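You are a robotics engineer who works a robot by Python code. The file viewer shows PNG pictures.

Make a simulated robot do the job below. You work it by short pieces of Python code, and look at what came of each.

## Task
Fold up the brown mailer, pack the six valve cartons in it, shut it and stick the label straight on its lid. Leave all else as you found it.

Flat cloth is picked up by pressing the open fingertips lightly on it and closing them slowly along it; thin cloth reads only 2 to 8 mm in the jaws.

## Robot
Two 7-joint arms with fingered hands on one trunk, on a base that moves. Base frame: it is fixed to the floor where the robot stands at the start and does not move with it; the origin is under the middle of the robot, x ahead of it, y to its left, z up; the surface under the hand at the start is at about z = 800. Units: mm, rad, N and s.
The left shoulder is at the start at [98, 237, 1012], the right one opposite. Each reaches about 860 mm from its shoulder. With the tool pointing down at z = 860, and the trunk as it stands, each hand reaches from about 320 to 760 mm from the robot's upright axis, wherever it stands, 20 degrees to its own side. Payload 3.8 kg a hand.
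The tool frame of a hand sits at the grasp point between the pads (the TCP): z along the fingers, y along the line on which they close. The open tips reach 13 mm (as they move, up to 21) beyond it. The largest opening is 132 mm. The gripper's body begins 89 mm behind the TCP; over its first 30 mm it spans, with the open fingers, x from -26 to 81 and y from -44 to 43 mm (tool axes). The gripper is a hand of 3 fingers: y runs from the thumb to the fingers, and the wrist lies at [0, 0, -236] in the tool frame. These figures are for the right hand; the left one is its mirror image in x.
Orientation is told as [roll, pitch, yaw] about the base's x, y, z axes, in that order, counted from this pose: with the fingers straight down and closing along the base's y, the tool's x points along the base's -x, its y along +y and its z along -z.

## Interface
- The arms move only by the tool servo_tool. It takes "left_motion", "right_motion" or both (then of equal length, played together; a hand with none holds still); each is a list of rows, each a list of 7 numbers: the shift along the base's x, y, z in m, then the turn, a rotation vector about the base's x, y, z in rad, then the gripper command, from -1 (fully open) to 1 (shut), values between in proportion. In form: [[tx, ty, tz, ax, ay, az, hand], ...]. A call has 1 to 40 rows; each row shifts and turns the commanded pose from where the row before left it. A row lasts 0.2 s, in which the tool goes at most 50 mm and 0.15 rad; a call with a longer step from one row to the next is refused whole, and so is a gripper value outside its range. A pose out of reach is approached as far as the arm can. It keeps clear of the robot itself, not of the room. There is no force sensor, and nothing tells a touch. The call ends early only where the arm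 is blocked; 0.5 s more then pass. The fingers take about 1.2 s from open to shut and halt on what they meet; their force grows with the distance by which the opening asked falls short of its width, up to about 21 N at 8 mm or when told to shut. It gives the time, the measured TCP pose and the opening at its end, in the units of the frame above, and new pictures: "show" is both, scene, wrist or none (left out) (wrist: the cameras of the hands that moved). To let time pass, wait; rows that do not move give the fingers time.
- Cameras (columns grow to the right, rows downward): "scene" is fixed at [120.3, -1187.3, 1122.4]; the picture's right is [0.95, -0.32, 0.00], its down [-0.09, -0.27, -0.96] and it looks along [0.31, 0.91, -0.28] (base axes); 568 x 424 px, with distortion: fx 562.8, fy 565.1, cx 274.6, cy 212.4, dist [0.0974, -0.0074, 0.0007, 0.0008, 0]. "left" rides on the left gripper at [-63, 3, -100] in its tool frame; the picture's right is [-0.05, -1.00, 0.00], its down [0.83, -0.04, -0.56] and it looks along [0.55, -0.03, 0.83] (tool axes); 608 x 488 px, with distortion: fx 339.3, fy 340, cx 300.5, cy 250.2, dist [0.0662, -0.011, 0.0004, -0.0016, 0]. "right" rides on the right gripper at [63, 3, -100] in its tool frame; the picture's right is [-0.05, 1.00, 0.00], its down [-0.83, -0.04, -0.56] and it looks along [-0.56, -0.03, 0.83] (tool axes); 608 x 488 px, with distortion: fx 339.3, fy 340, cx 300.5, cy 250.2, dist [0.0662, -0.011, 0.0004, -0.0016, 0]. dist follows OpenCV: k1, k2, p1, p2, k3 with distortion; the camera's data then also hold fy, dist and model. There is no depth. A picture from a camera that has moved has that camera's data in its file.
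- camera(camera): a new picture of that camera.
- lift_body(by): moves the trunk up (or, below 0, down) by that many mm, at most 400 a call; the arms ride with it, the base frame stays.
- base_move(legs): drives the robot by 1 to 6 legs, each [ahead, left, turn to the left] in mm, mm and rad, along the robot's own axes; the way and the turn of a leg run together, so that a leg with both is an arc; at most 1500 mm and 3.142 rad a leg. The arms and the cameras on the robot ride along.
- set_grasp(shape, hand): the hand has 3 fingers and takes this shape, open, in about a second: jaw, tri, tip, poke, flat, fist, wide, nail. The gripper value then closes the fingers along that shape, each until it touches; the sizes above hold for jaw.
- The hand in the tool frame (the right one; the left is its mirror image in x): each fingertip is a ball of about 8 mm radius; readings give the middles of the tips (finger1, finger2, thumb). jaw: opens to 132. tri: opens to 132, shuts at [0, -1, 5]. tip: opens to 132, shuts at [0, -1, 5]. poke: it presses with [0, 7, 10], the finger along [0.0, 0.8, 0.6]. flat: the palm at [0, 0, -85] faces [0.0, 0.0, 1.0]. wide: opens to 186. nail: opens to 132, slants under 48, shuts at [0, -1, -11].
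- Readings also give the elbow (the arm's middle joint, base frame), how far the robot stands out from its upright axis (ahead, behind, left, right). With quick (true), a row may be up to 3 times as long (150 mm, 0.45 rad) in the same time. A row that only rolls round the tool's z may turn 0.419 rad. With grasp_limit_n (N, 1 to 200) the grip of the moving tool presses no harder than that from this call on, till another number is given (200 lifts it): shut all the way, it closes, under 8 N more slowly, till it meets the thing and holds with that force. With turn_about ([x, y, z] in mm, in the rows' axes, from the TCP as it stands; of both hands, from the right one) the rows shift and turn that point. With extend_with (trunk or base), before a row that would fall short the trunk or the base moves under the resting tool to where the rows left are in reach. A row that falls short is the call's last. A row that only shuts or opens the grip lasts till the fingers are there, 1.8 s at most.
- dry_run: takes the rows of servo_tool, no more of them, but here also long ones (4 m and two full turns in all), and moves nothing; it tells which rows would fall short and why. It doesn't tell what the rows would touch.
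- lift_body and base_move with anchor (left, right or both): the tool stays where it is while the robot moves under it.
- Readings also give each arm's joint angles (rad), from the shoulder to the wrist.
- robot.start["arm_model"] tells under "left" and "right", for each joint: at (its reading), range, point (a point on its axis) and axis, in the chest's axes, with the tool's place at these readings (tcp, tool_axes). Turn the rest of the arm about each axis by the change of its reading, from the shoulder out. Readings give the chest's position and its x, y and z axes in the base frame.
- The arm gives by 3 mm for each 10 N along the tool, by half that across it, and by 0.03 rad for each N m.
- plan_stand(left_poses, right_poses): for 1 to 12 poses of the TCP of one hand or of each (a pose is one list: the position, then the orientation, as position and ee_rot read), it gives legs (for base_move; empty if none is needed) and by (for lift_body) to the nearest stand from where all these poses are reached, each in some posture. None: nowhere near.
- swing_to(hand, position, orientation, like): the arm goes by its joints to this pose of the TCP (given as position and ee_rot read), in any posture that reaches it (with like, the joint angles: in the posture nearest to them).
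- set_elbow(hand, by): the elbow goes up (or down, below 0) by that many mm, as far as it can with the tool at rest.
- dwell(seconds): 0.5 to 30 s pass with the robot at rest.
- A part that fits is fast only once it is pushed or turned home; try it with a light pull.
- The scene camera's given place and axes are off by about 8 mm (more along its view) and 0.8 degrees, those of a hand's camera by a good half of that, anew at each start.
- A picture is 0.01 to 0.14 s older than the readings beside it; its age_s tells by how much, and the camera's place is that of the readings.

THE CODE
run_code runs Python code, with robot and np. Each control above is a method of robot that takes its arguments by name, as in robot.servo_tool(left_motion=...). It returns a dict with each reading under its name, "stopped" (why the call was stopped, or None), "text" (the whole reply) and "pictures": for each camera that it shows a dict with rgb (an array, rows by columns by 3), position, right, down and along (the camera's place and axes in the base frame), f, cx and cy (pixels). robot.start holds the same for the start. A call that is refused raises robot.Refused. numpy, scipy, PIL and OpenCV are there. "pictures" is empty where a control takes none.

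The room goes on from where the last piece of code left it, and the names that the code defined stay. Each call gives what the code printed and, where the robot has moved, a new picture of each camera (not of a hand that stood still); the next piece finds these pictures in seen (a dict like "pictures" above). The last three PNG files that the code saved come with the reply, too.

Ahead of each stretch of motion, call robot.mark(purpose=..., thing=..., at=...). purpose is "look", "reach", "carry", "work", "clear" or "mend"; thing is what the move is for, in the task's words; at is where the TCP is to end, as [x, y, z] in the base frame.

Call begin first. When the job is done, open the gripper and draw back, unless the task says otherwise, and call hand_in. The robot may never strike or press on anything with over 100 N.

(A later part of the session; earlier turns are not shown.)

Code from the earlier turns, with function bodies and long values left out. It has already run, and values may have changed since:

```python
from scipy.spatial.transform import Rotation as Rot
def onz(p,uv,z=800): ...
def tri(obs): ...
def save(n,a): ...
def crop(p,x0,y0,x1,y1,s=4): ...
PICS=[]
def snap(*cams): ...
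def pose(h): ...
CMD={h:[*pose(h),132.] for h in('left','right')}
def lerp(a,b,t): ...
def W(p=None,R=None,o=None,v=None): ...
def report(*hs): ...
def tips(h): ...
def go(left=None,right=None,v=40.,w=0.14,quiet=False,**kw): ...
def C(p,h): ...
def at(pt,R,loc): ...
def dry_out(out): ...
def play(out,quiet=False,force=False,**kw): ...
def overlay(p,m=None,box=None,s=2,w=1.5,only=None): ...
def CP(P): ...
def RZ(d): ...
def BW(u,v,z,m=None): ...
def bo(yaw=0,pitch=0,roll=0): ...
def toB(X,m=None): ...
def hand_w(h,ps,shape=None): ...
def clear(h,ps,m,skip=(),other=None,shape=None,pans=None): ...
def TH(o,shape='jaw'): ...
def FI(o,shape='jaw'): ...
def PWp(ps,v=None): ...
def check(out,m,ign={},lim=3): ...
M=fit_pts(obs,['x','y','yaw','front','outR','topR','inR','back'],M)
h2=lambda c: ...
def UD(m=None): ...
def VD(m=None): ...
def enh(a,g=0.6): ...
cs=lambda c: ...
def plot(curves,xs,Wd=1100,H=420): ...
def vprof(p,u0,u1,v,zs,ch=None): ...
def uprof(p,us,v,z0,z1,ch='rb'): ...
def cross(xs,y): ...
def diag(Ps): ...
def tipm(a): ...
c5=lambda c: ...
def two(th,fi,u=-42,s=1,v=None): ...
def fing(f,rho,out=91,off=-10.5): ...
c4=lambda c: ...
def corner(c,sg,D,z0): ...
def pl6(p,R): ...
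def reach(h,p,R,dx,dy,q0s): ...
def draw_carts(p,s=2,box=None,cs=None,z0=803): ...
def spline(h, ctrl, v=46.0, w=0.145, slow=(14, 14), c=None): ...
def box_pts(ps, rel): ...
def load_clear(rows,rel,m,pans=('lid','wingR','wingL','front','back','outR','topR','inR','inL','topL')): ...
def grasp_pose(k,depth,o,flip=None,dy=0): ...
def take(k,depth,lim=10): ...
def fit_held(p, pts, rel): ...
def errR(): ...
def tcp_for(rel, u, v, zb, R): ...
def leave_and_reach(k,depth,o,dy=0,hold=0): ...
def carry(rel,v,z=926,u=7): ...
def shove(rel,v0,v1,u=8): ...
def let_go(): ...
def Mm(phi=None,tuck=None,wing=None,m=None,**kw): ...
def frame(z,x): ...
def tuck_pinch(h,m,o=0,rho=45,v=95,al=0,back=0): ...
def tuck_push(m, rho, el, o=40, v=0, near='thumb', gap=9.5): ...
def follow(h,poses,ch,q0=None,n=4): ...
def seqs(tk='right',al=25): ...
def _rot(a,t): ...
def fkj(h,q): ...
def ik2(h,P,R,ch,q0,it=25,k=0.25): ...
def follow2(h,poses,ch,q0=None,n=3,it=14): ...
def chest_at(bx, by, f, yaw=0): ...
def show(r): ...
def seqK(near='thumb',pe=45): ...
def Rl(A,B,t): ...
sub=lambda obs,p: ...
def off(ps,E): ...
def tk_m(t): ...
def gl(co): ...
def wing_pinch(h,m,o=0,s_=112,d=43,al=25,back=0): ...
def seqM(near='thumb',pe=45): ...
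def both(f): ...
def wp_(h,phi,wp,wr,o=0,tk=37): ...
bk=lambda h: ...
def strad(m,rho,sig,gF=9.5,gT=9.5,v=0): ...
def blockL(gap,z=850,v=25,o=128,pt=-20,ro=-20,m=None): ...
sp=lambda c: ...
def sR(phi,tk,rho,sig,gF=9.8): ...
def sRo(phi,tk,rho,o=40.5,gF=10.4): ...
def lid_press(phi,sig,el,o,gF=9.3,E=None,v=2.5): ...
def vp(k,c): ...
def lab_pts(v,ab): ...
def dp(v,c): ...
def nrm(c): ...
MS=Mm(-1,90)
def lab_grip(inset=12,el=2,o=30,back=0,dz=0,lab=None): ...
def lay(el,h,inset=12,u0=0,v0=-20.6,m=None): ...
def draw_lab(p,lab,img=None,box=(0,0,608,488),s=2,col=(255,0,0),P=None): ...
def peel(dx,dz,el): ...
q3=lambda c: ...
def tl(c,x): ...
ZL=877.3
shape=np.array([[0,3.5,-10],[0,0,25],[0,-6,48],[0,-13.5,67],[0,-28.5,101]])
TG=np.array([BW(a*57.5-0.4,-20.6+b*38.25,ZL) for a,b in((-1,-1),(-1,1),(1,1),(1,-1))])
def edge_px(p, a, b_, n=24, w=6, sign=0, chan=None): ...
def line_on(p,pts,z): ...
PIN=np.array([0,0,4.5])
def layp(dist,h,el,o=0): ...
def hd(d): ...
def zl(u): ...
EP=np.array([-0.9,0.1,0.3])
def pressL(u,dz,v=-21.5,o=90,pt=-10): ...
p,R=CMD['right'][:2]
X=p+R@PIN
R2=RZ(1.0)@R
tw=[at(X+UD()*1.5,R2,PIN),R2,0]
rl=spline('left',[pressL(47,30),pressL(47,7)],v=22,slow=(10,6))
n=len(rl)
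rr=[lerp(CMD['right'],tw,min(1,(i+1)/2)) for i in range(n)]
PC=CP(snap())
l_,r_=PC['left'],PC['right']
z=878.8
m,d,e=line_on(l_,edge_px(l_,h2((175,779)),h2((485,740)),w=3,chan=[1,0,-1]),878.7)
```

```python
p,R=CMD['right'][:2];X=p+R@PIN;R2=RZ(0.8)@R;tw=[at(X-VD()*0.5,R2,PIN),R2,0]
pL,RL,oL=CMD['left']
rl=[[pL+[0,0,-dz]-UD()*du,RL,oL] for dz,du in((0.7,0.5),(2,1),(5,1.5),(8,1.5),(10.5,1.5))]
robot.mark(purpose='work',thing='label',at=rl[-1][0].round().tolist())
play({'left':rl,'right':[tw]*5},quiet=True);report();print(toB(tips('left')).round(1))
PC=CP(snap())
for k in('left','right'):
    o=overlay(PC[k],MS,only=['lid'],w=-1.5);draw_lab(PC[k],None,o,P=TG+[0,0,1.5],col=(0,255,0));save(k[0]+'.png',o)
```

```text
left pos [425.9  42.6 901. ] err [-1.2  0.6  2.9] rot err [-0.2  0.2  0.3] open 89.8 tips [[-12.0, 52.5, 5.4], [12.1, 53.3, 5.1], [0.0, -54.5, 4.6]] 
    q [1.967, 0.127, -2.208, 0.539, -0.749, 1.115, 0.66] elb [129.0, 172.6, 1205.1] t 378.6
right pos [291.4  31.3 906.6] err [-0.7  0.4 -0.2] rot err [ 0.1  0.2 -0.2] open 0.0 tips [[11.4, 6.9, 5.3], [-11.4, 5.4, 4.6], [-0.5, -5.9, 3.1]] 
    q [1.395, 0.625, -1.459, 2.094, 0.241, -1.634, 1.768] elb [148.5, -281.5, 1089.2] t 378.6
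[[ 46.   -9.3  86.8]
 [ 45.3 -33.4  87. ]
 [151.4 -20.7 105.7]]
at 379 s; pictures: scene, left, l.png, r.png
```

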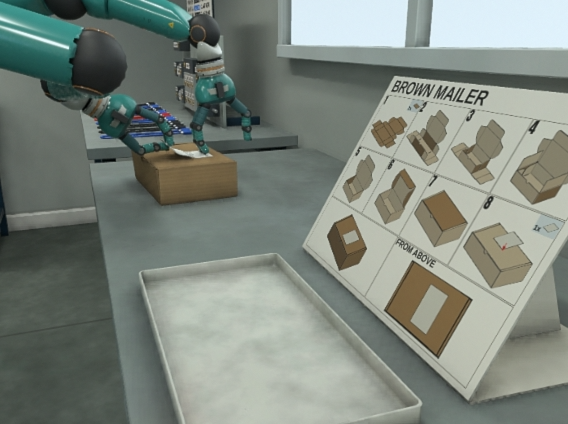

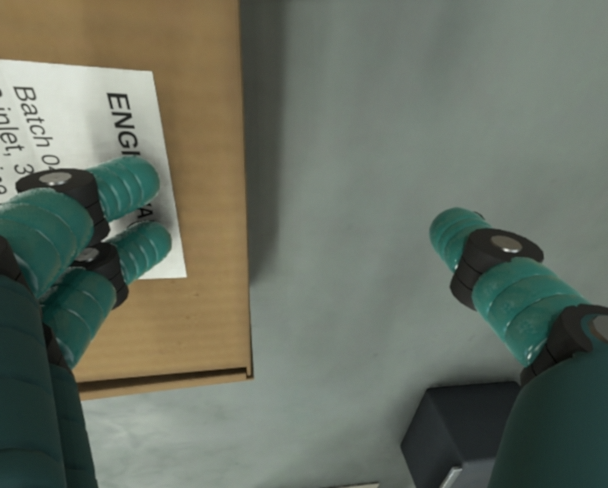

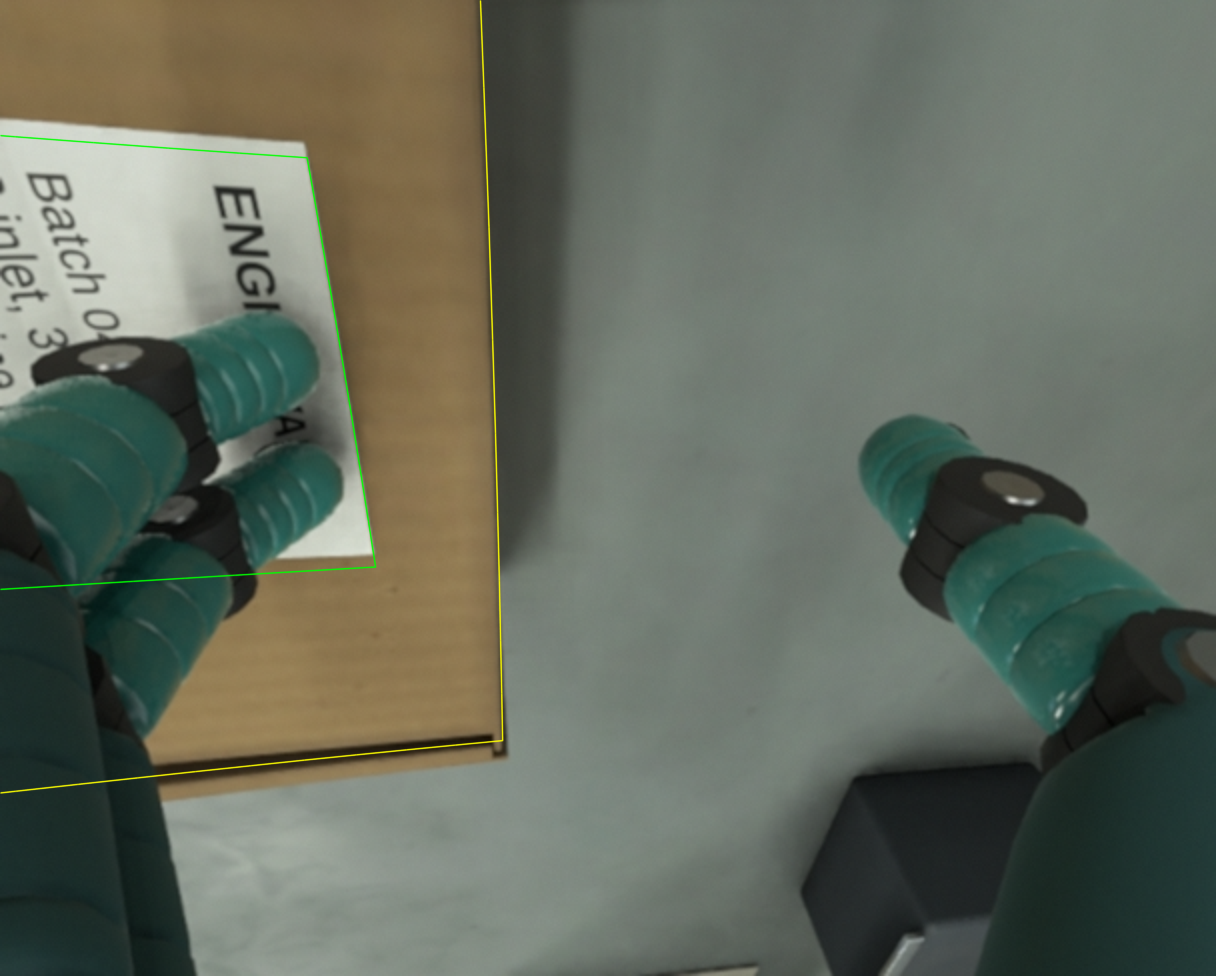

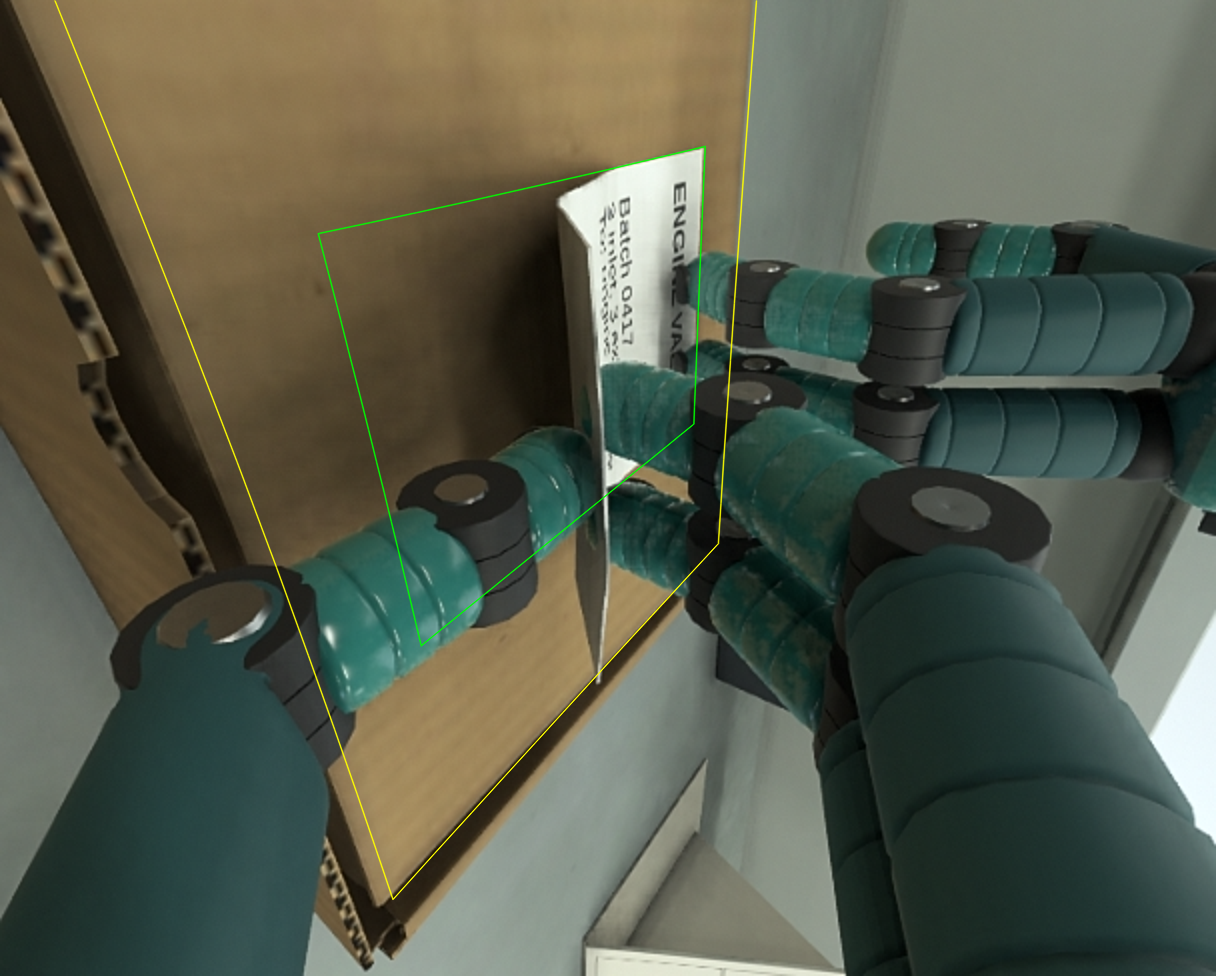

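```python
r_=PC['right']
print('front wall top outer',[toB(onz(r_,h2(c_),877.0)).round(1) for c_ in((0,125),(78,355),(362,968))])
def stopR(gap,v=-35,z=861,el=36,o=14):
    R=bo(-90,-(90-el));u=-100.
    for i in range(4):
        ps=[at(BW(u,v,z),R,FI(o)),R,o];u-=gap-clear('right',ps,MS,pans=['front'])[0][1][0]
    return [at(BW(u,v,z),R,FI(o)),R,o]
sp_=stopR(1.5);endL_=pressL(-52,-3)
print(toB(sp_[0]).round(1),clear('right',sp_,MS,other=endL_)[:4])
p,R=CMD['right'][:2];th0=p+R@TH(0)
rel0=[at(th0+[0,0,1],R,TH(14)),R,14]
ctrl=[[rel0[0]-UD()*30+[0,0,1],R,14],[rel0[0]-UD()*68+[0,0,0]-VD()*6,R,14],[sp_[0]-UD()*8+[0,0,8],sp_[1],14],sp_]
rows=spline('right',ctrl,v=18,slow=(8,5),c=rel0);print(len(rows),[clear('right',x,MS)[0] for x in rows])
st_=[pressL(u,-3) for u in np.linspace(44,-52,6)]
print(dry_out({'right':[rel0]+rows+[sp_]*6,'left':[CMD['left']]*(len(rows)+1)+st_}))
```

```text
front wall top outer [array([[-86.7,  31.7,  77. ]]), array([[-89.4,  10.1,  77. ]]), array([[ -88.4, -128.1,   77. ]])]
[-108.6  -35.    51.6] [('front', (1.5, 'f1tip')), ('tuck', (8.8, 'f1tip')), ('lid', (10.2, 'f12')), ('other', (26.8, 'f12/f22'))]
8 [('front', (11.9, 'th1')), ('front', (13.1, 'th2')), ('front', (12.0, 'thtip')), ('front', (14.0, 'thtip')), ('front', (17.6, 'thtip')), ('front', (6.6, 'f2tip')), ('front', (4.8, 'f1tip')), ('front', (1.5, 'f1tip'))]
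every row is in reach
at 379 s; pictures: scene
```

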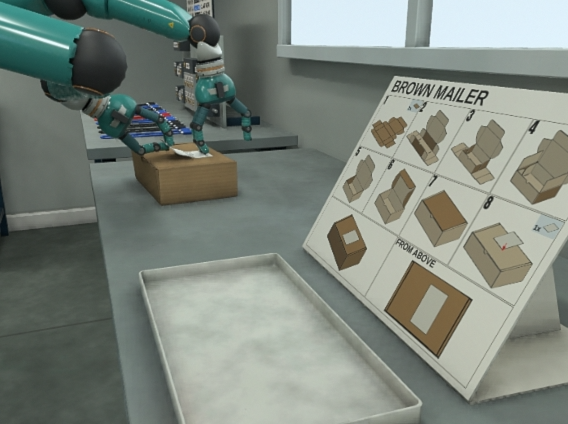

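```python
robot.mark(purpose='clear',thing='label',at=(rel0[0]-UD()*48).round().tolist())
go(right=[W(rel0[0]*0.5+p*0.5,R,14),PWp(rel0),W(rel0[0]-UD()*8+[0,0,0.5],R,14),W(rel0[0]-UD()*22+[0,0,1],R,14),W(rel0[0]-UD()*38+[0,0,1]-VD()*2,R,14),W(rel0[0]-UD()*50+[0,0,0]-VD()*4,R,14)],quiet=True);report()
PC=CP(snap())
o=overlay(PC['right'],MS,only=['lid','front'],w=-1.5);draw_lab(PC['right'],None,o,P=TG+[0,0,0.8],col=(0,255,0));save('r.png',o)
save('s.png',enh(crop(PC['scene'],100,90,260,215,7),0.8))
```

```text
left pos [425.9  41.8 900.1] err [-1.2 -0.2  2. ] rot err [-0.2  0.5 -0.1] open 90.7 tips [[-12.1, 53.7, 5.1], [11.9, 54.5, 5.5], [0.0, -54.5, 4.6]] 
    q [1.962, 0.124, -2.206, 0.536, -0.747, 1.119, 0.654] elb [127.8, 169.4, 1202.9] t 380.3
right pos [246.1  22.7 914. ] err [-0.4 -0.3  0.4] rot err [ 0.1  0.2 -0.2] open 16.2 tips [[12.2, 14.2, 4.9], [-11.5, 15.5, 5.5], [0.2, -17.5, 3.4]] 
    q [1.374, 0.614, -1.478, 2.239, 0.216, -1.78, 1.812] elb [148.7, -279.7, 1080.6] t 380.3
at 381 s; pictures: scene, right, r.png, s.png
```

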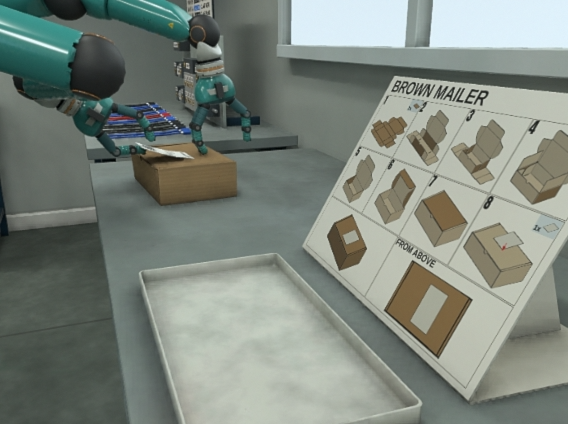

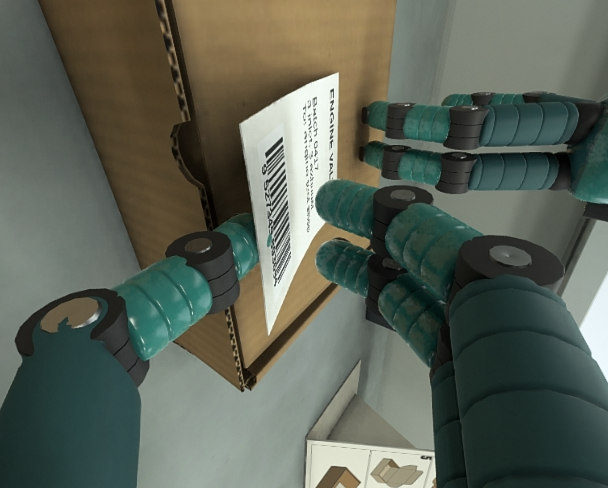

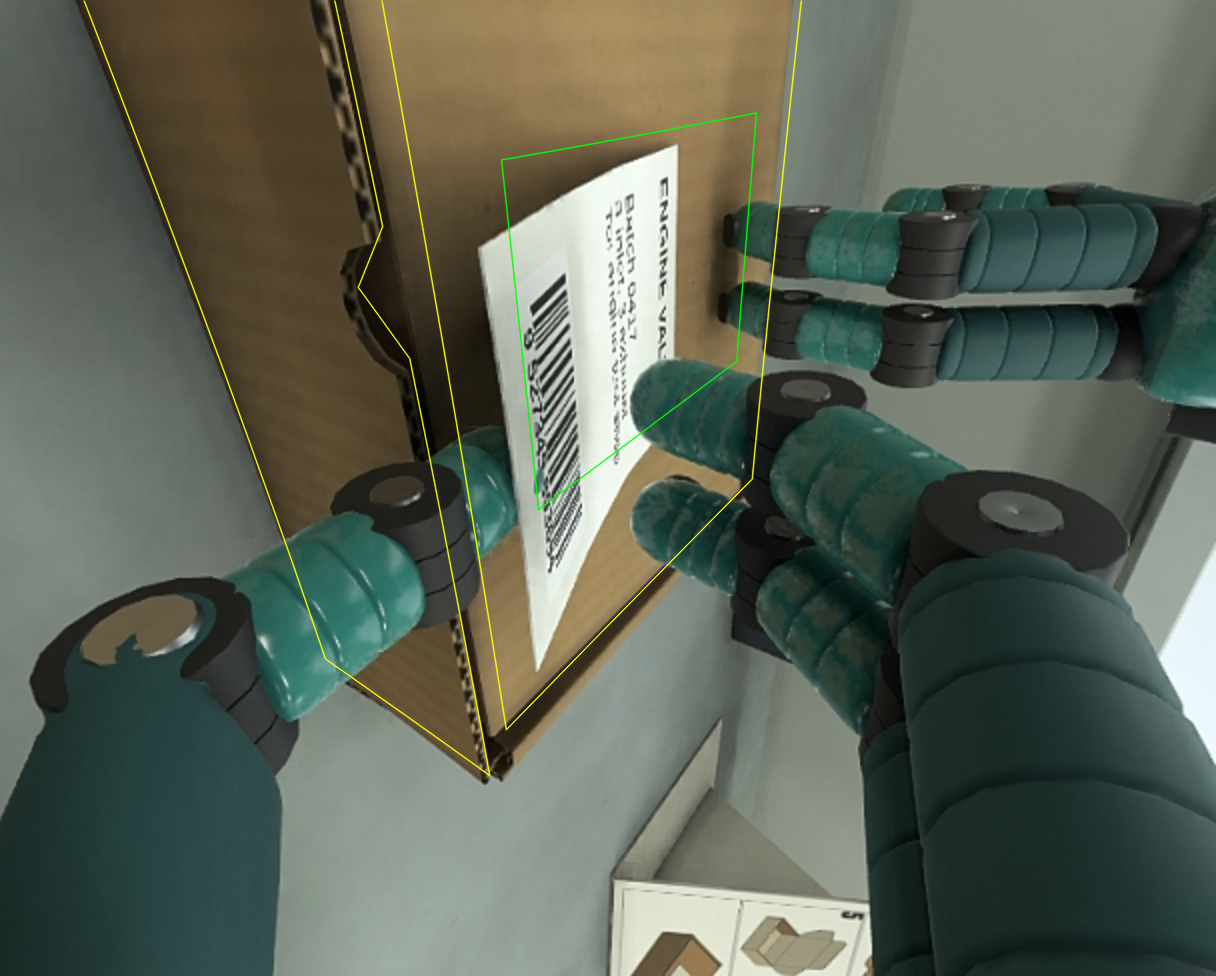

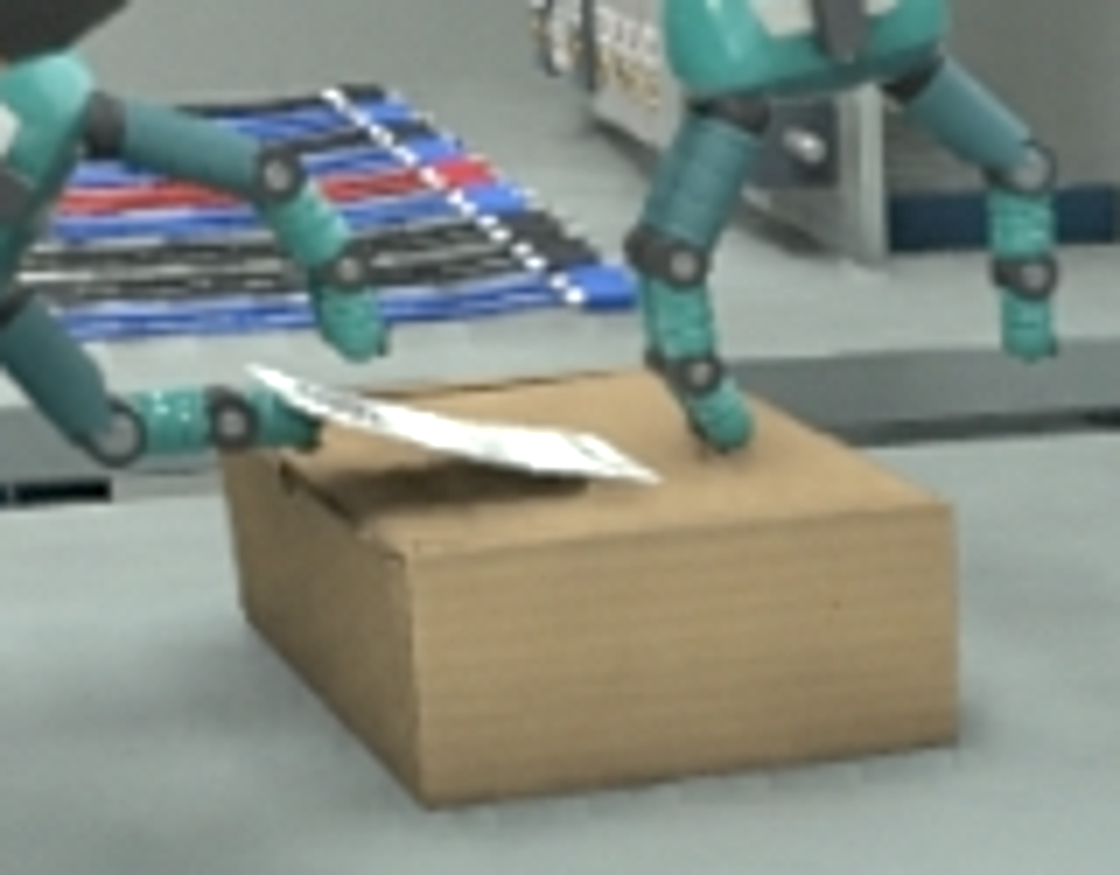

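```python
save('r.png',crop(PC['right'],215,170,335,350,8));save('l.png',PC['left']['rgb'].repeat(2,0).repeat(2,1));save('s.png',crop(PC['scene'],115,125,205,175,16))
r_=PC['right']
print('far corners',toB(onz(r_,h2((678,145)),877.5)).round(1))
print(toB(tips('right')).round(1),toB(tips('left')).round(1))
```

```text
far corners [[10.6 13.7 77.5]]
[[-72.3 -12.8 123. ]
 [-70.4 -36.5 123.7]
 [-91.  -25.3  97.6]] [[ 44.7  -9.7  86.2]
 [ 44.  -33.7  85.8]
 [151.3 -21.9 104.5]]
at 381 s; pictures: r.png, l.png, s.png
```

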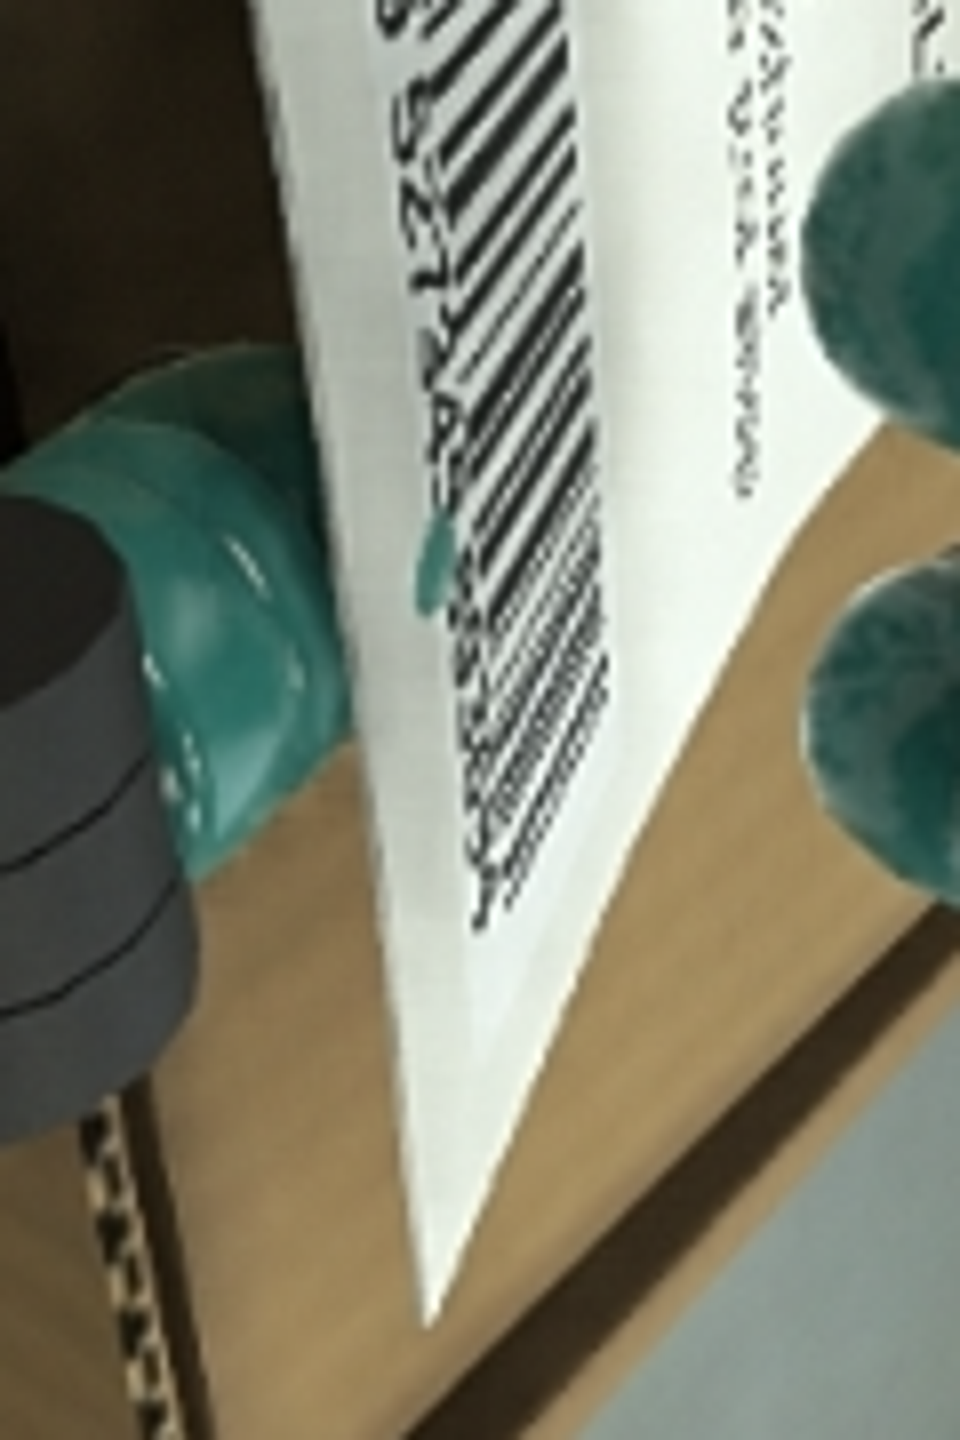

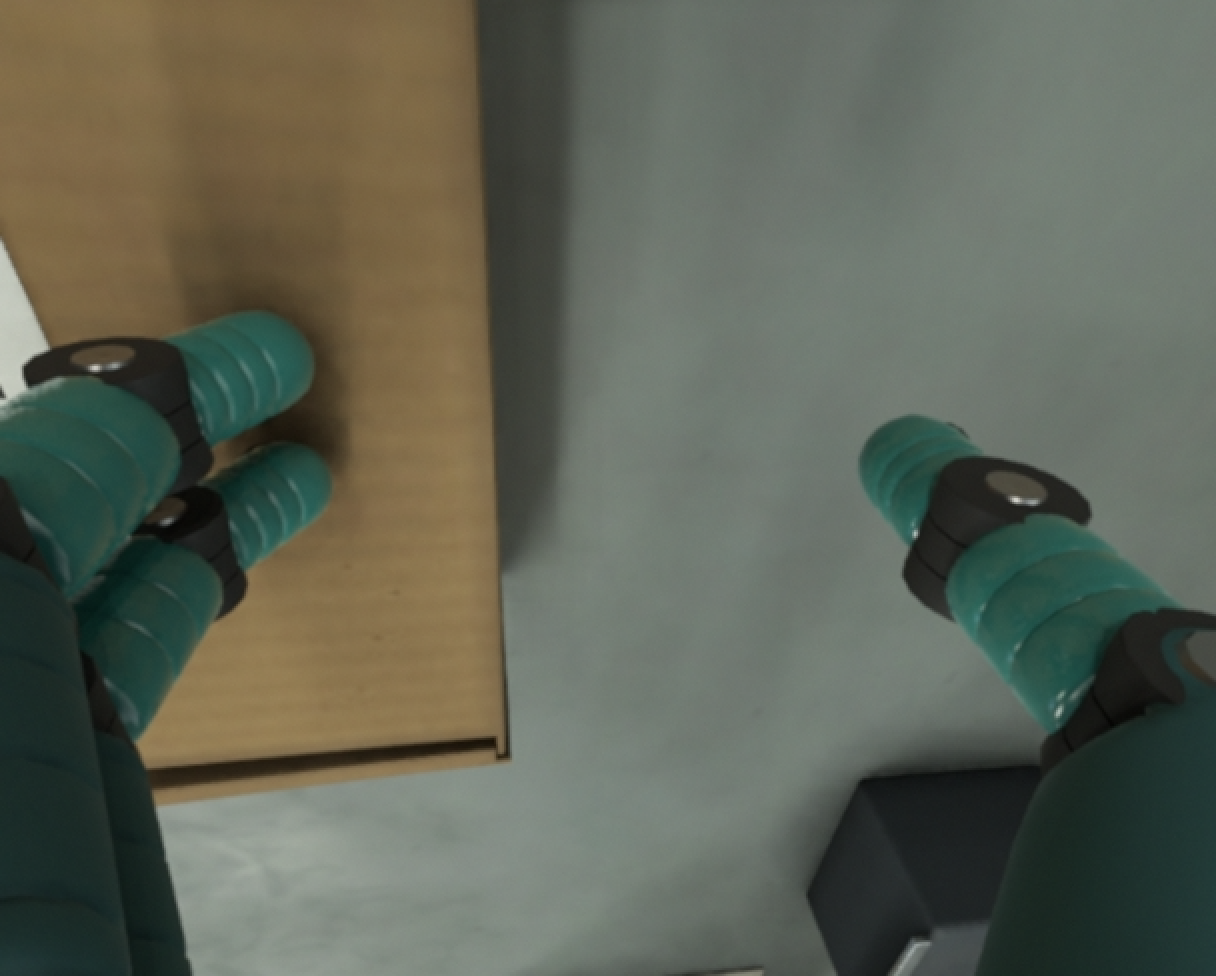

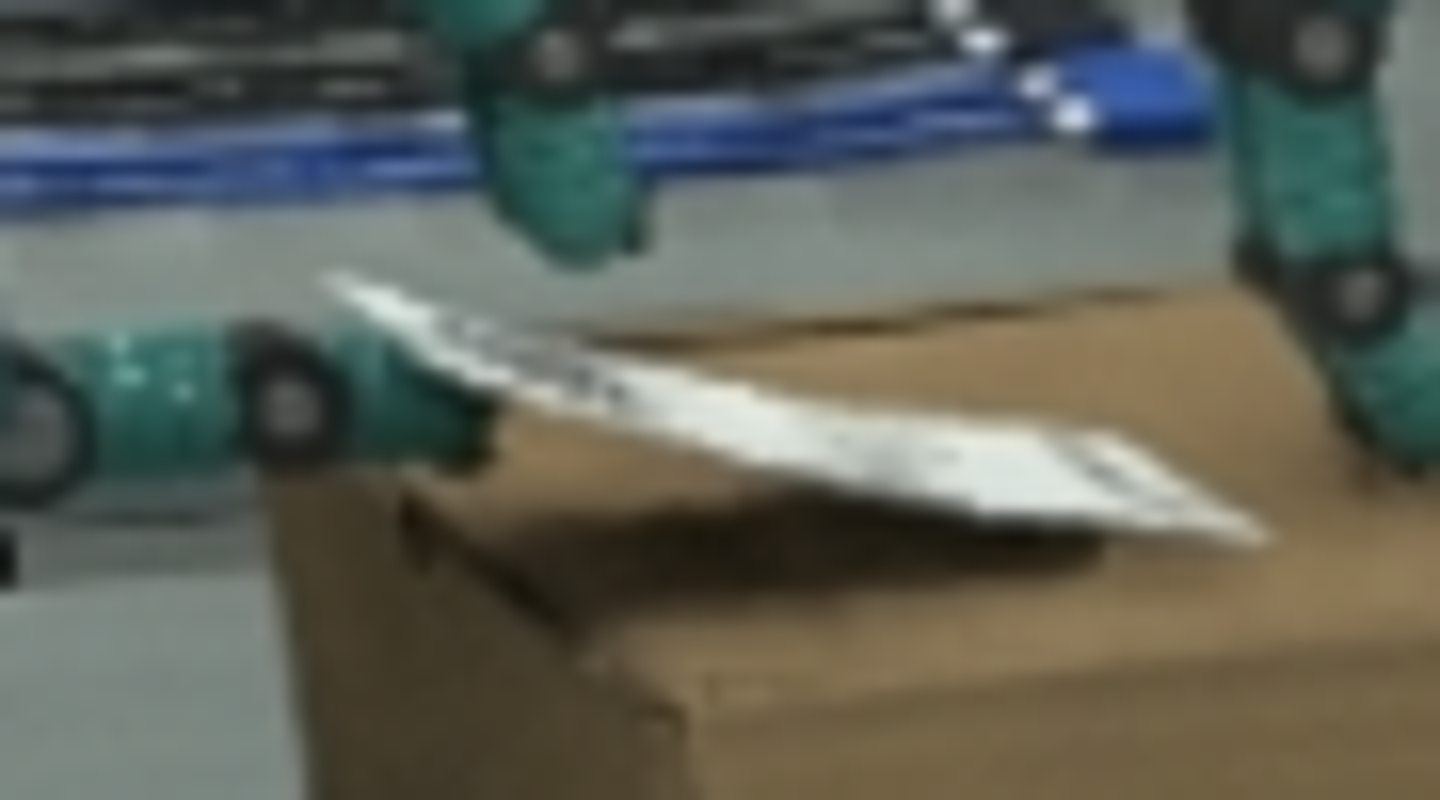

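```python
l_,r_,sc_=PC['left'],PC['right'],PC['scene']
m,d,e=line_on(l_,edge_px(l_,h2((477,10)),h2((503,700)),w=4,chan=[1,0,-1]),877.5);print('lid back',m.round(1),hd(d),round(e,2))
m,d,e=line_on(l_,edge_px(l_,h2((175,801)),h2((490,761)),w=3,chan=[1,0,-1]),878.7);print('right wall outer',m.round(1),hd(d),round(e,2))
m,d,e=line_on(l_,edge_px(l_,h2((6,245)),h2((44,332)),w=3,n=10),877.5);print('label far edge',m.round(1),hd(d),round(e,2))
m,d,e=line_on(r_,edge_px(r_,h2((678,155)),h2((675,350)),w=3),877.5);print('R label far edge',m.round(1),hd(d),round(e,2))
l0=C(PICS[-2][0]['left'],'left')
m,d,e=line_on(l0,edge_px(l0,h2((479,10)),h2((503,700)),w=4,chan=[1,0,-1]),877.5);print('before: lid back',m.round(1),hd(d),round(e,2))
m,d,e=line_on(l0,edge_px(l0,h2((175,799)),h2((490,759)),w=3,chan=[1,0,-1]),878.7);print('before: right wall outer',m.round(1),hd(d),round(e,2))
m,d,e=line_on(l0,edge_px(l0,h2((306,150)),h2((372,545)),w=3),878.8);print('before: label far',m.round(1),hd(d),round(e,2))
```

```text
lid back [ 80.4 -19.7] 0.25 0.24
right wall outer [  37.1 -129.7] 0.18 0.19
label far edge [12.  -2.1] 0.46 0.03
R label far edge [ 10.6 -13. ] 0.52 0.15
before: lid back [ 82.2 -20.4] 0.03 0.19
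before: right wall outer [  39.9 -128.8] -0.15 0.14
before: label far [ 57.1 -13.1] -0.0 0.05
at 381 s; pictures: none, as the robot has not moved
```

```python
Mn=dict(M);sh=UD()*-1.8;Mn['x']+=sh[0];Mn['y']+=sh[1];Mn['yaw']+=0.25;M.update(Mn);MS=Mm(-1,90);MS['front']=86
TG=np.array([BW(a*57.5-0.4,-20.6+b*38.25,ZL+1) for a,b in((-1,-1),(-1,1),(1,1),(1,-1))])
p,R=CMD['right'][:2];th=p+R@TH(14)
pin0=[at(th,R,TH(0)),R,0]
pL,RL,oL=CMD['left'];upL=[pL+[0,0,42]+UD()*4,RL,oL]
robot.mark(purpose='mend',thing='label',at=pin0[0].round().tolist())
go(left=[W(pL+[0,0,12],RL,oL),W(pL+[0,0,28]+UD()*2,RL,oL),PWp(upL)],right=[W(at(th,R,TH(7)),R,7),PWp(pin0),W(o=0)],quiet=True)
report('right')
PC=CP(snap());save('s.png',enh(crop(PC['scene'],100,90,260,215,7),0.8));save('l.png',PC['left']['rgb'].repeat(2,0).repeat(2,1))
print(toB(pose('right')[0]+pose('right')[1]@PIN))
```

```text
right pos [241.4  22.4 909.4] err [-1.2 -0.2  1.6] rot err [ 0.1  0.2 -0.2] open 7.6 tips [[11.8, 7.9, 3.1], [-12.8, 8.0, 2.6], [-0.1, -6.9, 1.3]] 
    q [1.361, 0.607, -1.489, 2.243, 0.199, -1.789, 1.819] elb [147.2, -279.1, 1075.0] t 381.6
[-83.25472758 -24.77474976 106.87103174]
at 382 s; pictures: scene, right, left, s.png, l.png
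```

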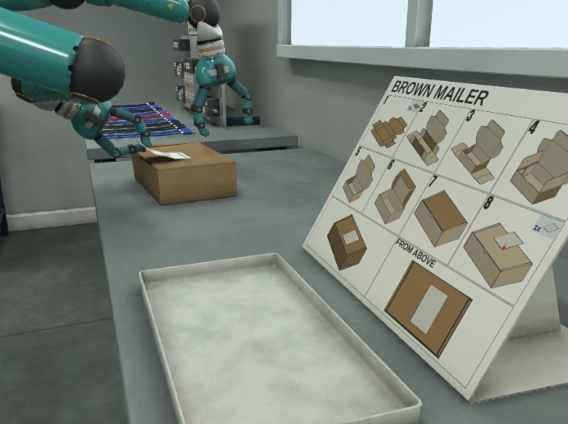

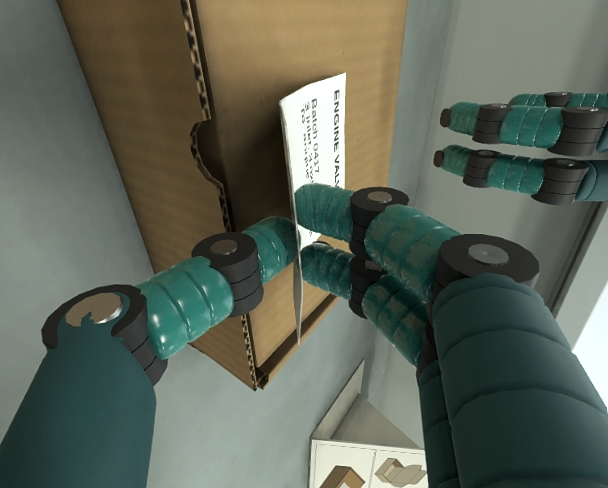

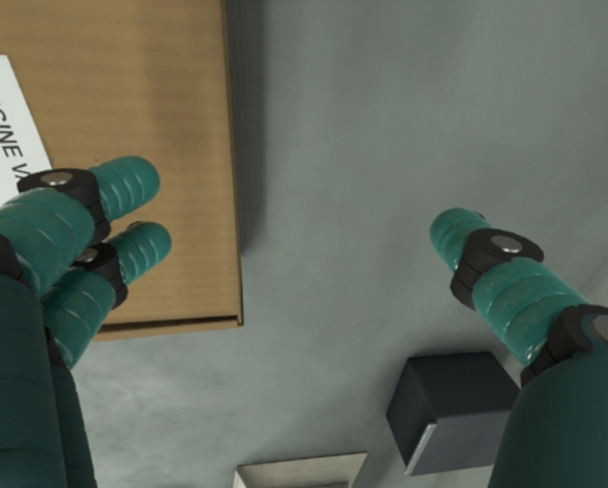

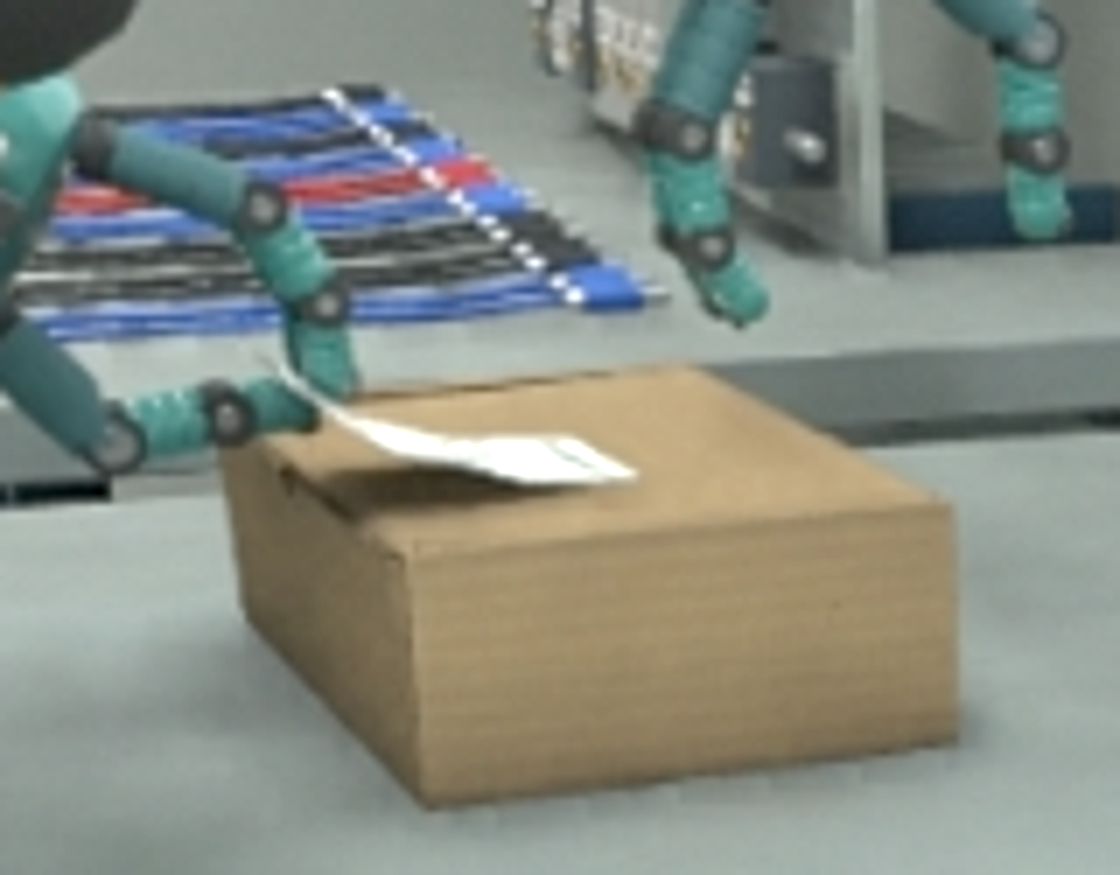

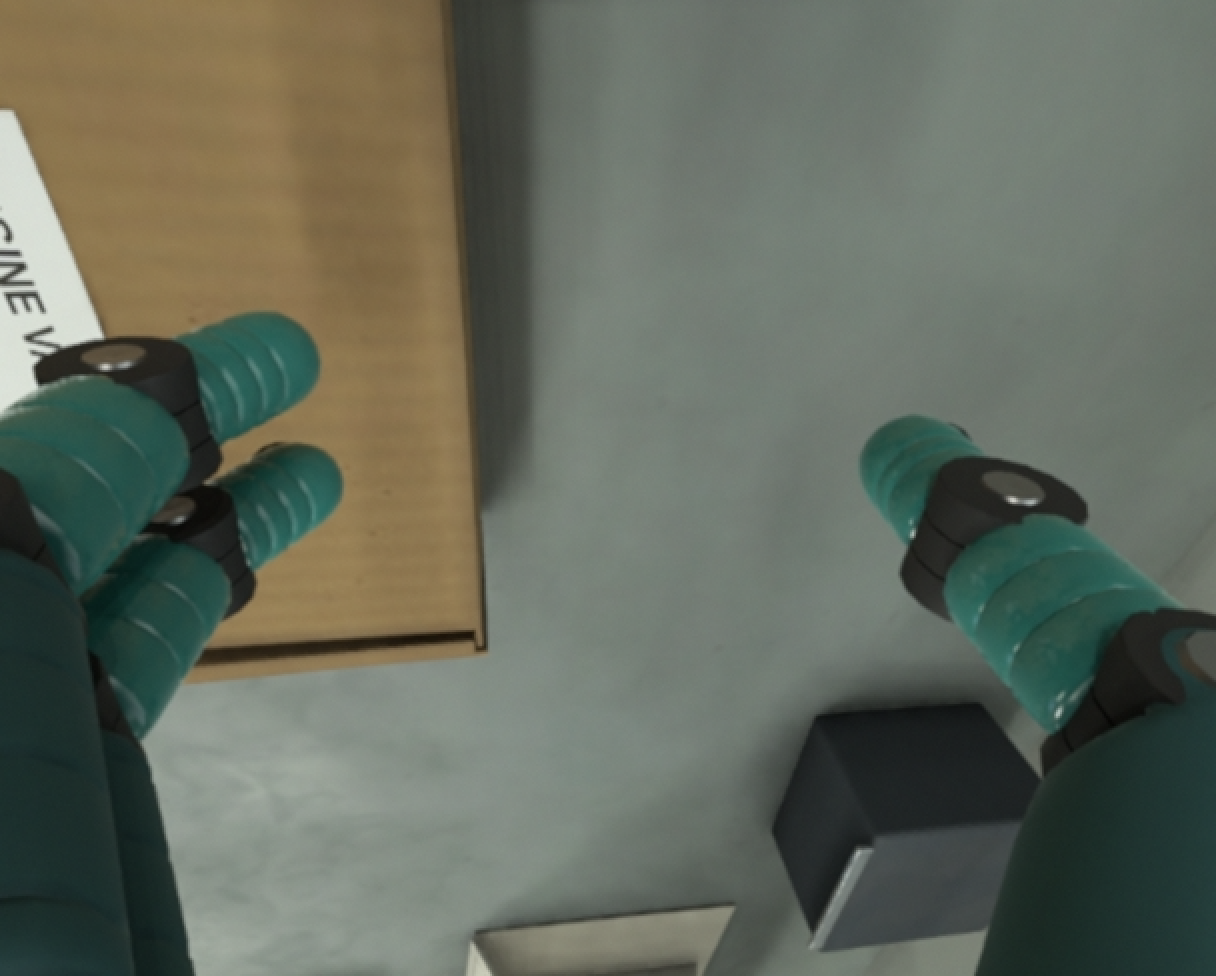

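```python
r=robot.camera(camera='left');print({k:r[k] for k in r if 'right_open' in k or 'right_fingert' in k},r['text'][:200])
l_=C(r['pictures']['left'],'left')
m,d,e=line_on(l_,edge_px(l_,h2((17,118)),h2((100,328)),w=4,n=14),878);print('label far edge',m.round(1),hd(d),round(e,2),'corner',toB(onz(l_,h2((14,110)),878)).round(1))
m,d,e=line_on(l_,edge_px(l_,h2((455,10)),h2((484,620)),w=4,chan=[1,0,-1]),877.5);print('lid back',m.round(1),hd(d),round(e,2))
m,d,e=line_on(l_,edge_px(l_,h2((200,682)),h2((470,654)),w=3,chan=[1,0,-1]),878.7);print('right wall outer',m.round(1),hd(d),round(e,2))
save('l.png',crop(l_,0,30,260,350,4))
```

```text
{} taken
label far edge [ 6.9 -4. ] 0.34 0.09 corner [[ 6.9 15.  78. ]]
lid back [ 81.9 -27.6] -0.32 0.6
right wall outer [  36.8 -130.7] -0.11 0.24
at 382 s; pictures: l.png
```

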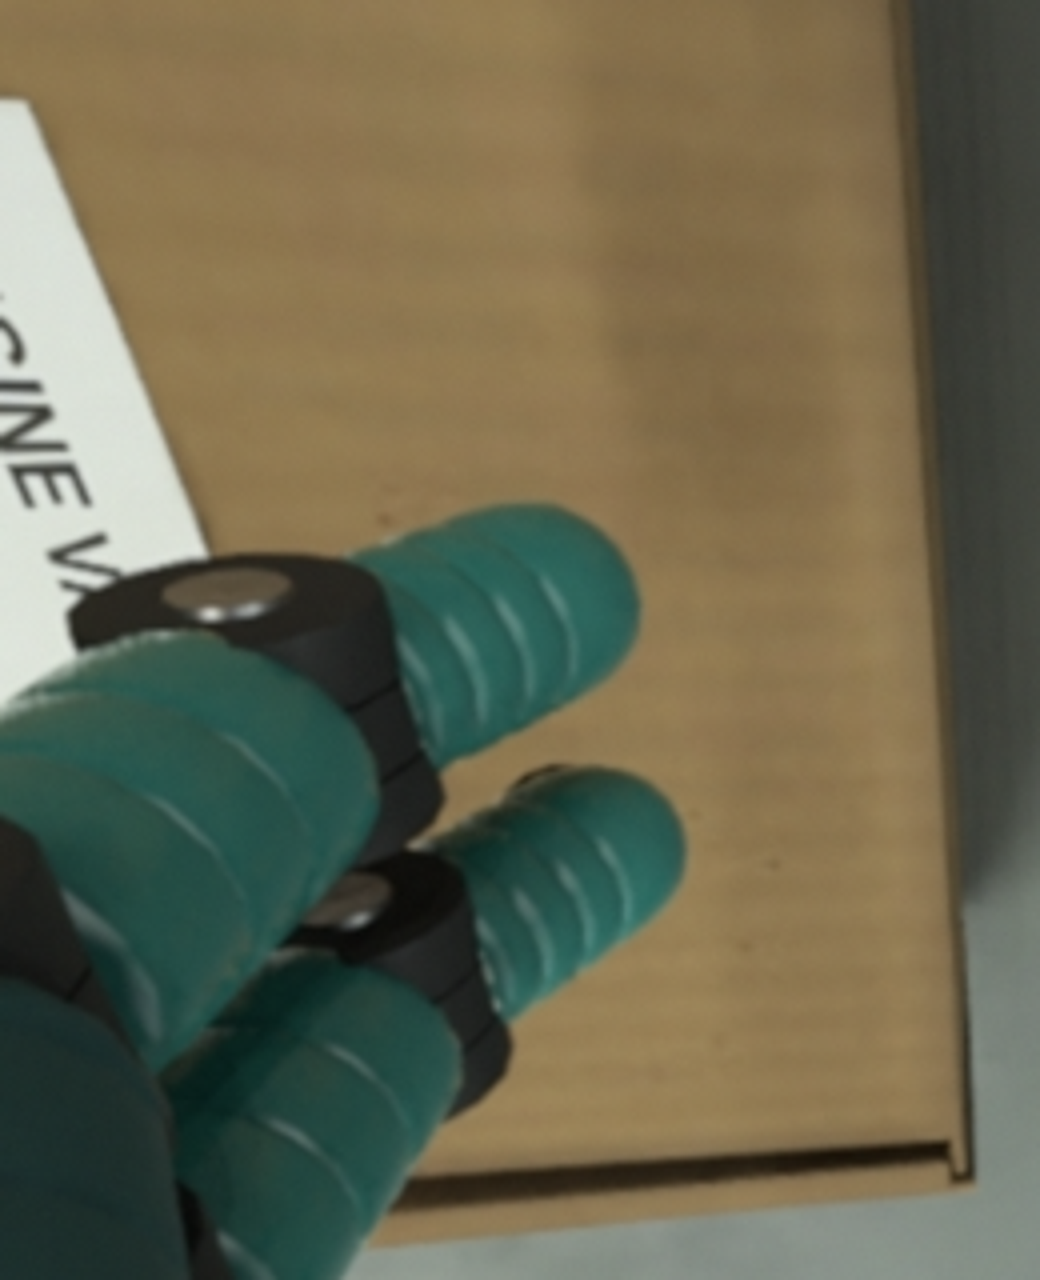

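```python
p,R=CMD['right'][:2];X=p+R@PIN;R1=RZ(-0.5)@R;X1=X+UD()*49.4+VD()*3.2+[0,0,-1]
def lp(X_,R_0,du,dh,de): Rr=Rot.from_rotvec(VD()*np.radians(-de)).as_matrix()@R_0;return [at(X_+UD()*du+[0,0,dh],Rr,PIN),Rr,0]
path=[lp(X,R,2,9,6),lp(X,R,6,21,12),lp(X,R,17,33,16),lp(X1,R1,-12,38,16.5),lp(X1,R1,6,37,16.5),lp(X1,R1,11,30,16),lp(X1,R1,7.5,22,14),lp(X1,R1,4,15,11),lp(X1,R1,1.8,8,7),lp(X1,R1,0.5,3,3),lp(X1,R1,0,0,0)]
print([round(np.degrees(np.arcsin(-x[1][2,2]))) for x in path]);check({'right':path},MS,lim=3)
d=[]
for x in path[:6]:
    Xh,rr_,tag=hand_w('left',CMD['left']);pts=np.array([x[0]+x[1]@(s_+[a,0,0]) for s_ in shape for a in(-38,-19,-9,0,9,19,38)]);d.append((np.linalg.norm(Xh[:,None]-pts,axis=-1)-rr_[:,None]).min())
print(np.round(d));assert min(d)>8
robot.mark(purpose='mend',thing='label',at=path[-1][0].round().tolist())
go(right=[PWp(x) for x in path],quiet=True);report('right')
PC=CP(snap())
for k in('left','right'):
    o=overlay(PC[k],MS,only=['lid'],w=-1.5);draw_lab(PC[k],None,o,P=TG,col=(0,255,0));save(k[0]+'.png',o)
```

```text
[28, 22, 18, 18, 18, 18, 20, 23, 27, 31, 34]
clearance [(6.3, 'right', 9, 'front', 'th1'), (6.6, 'right', 8, 'front', 'th1'), (6.6, 'right', 10, 'front', 'th1')]
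[90. 71. 48. 34. 20. 22.]
right pos [291.5  30.4 907. ] err [-0.   0.1  0.2] rot err [-0.2  0.4 -0.1] open 3.4 tips [[11.3, 8.1, 4.1], [-12.1, 7.0, 3.6], [-0.5, -6.8, 2.2]] 
    q [1.408, 0.623, -1.466, 2.094, 0.255, -1.642, 1.778] elb [154.8, -280.8, 1091.1] t 384.3
at 384 s; pictures: scene, right, l.png, r.png
```

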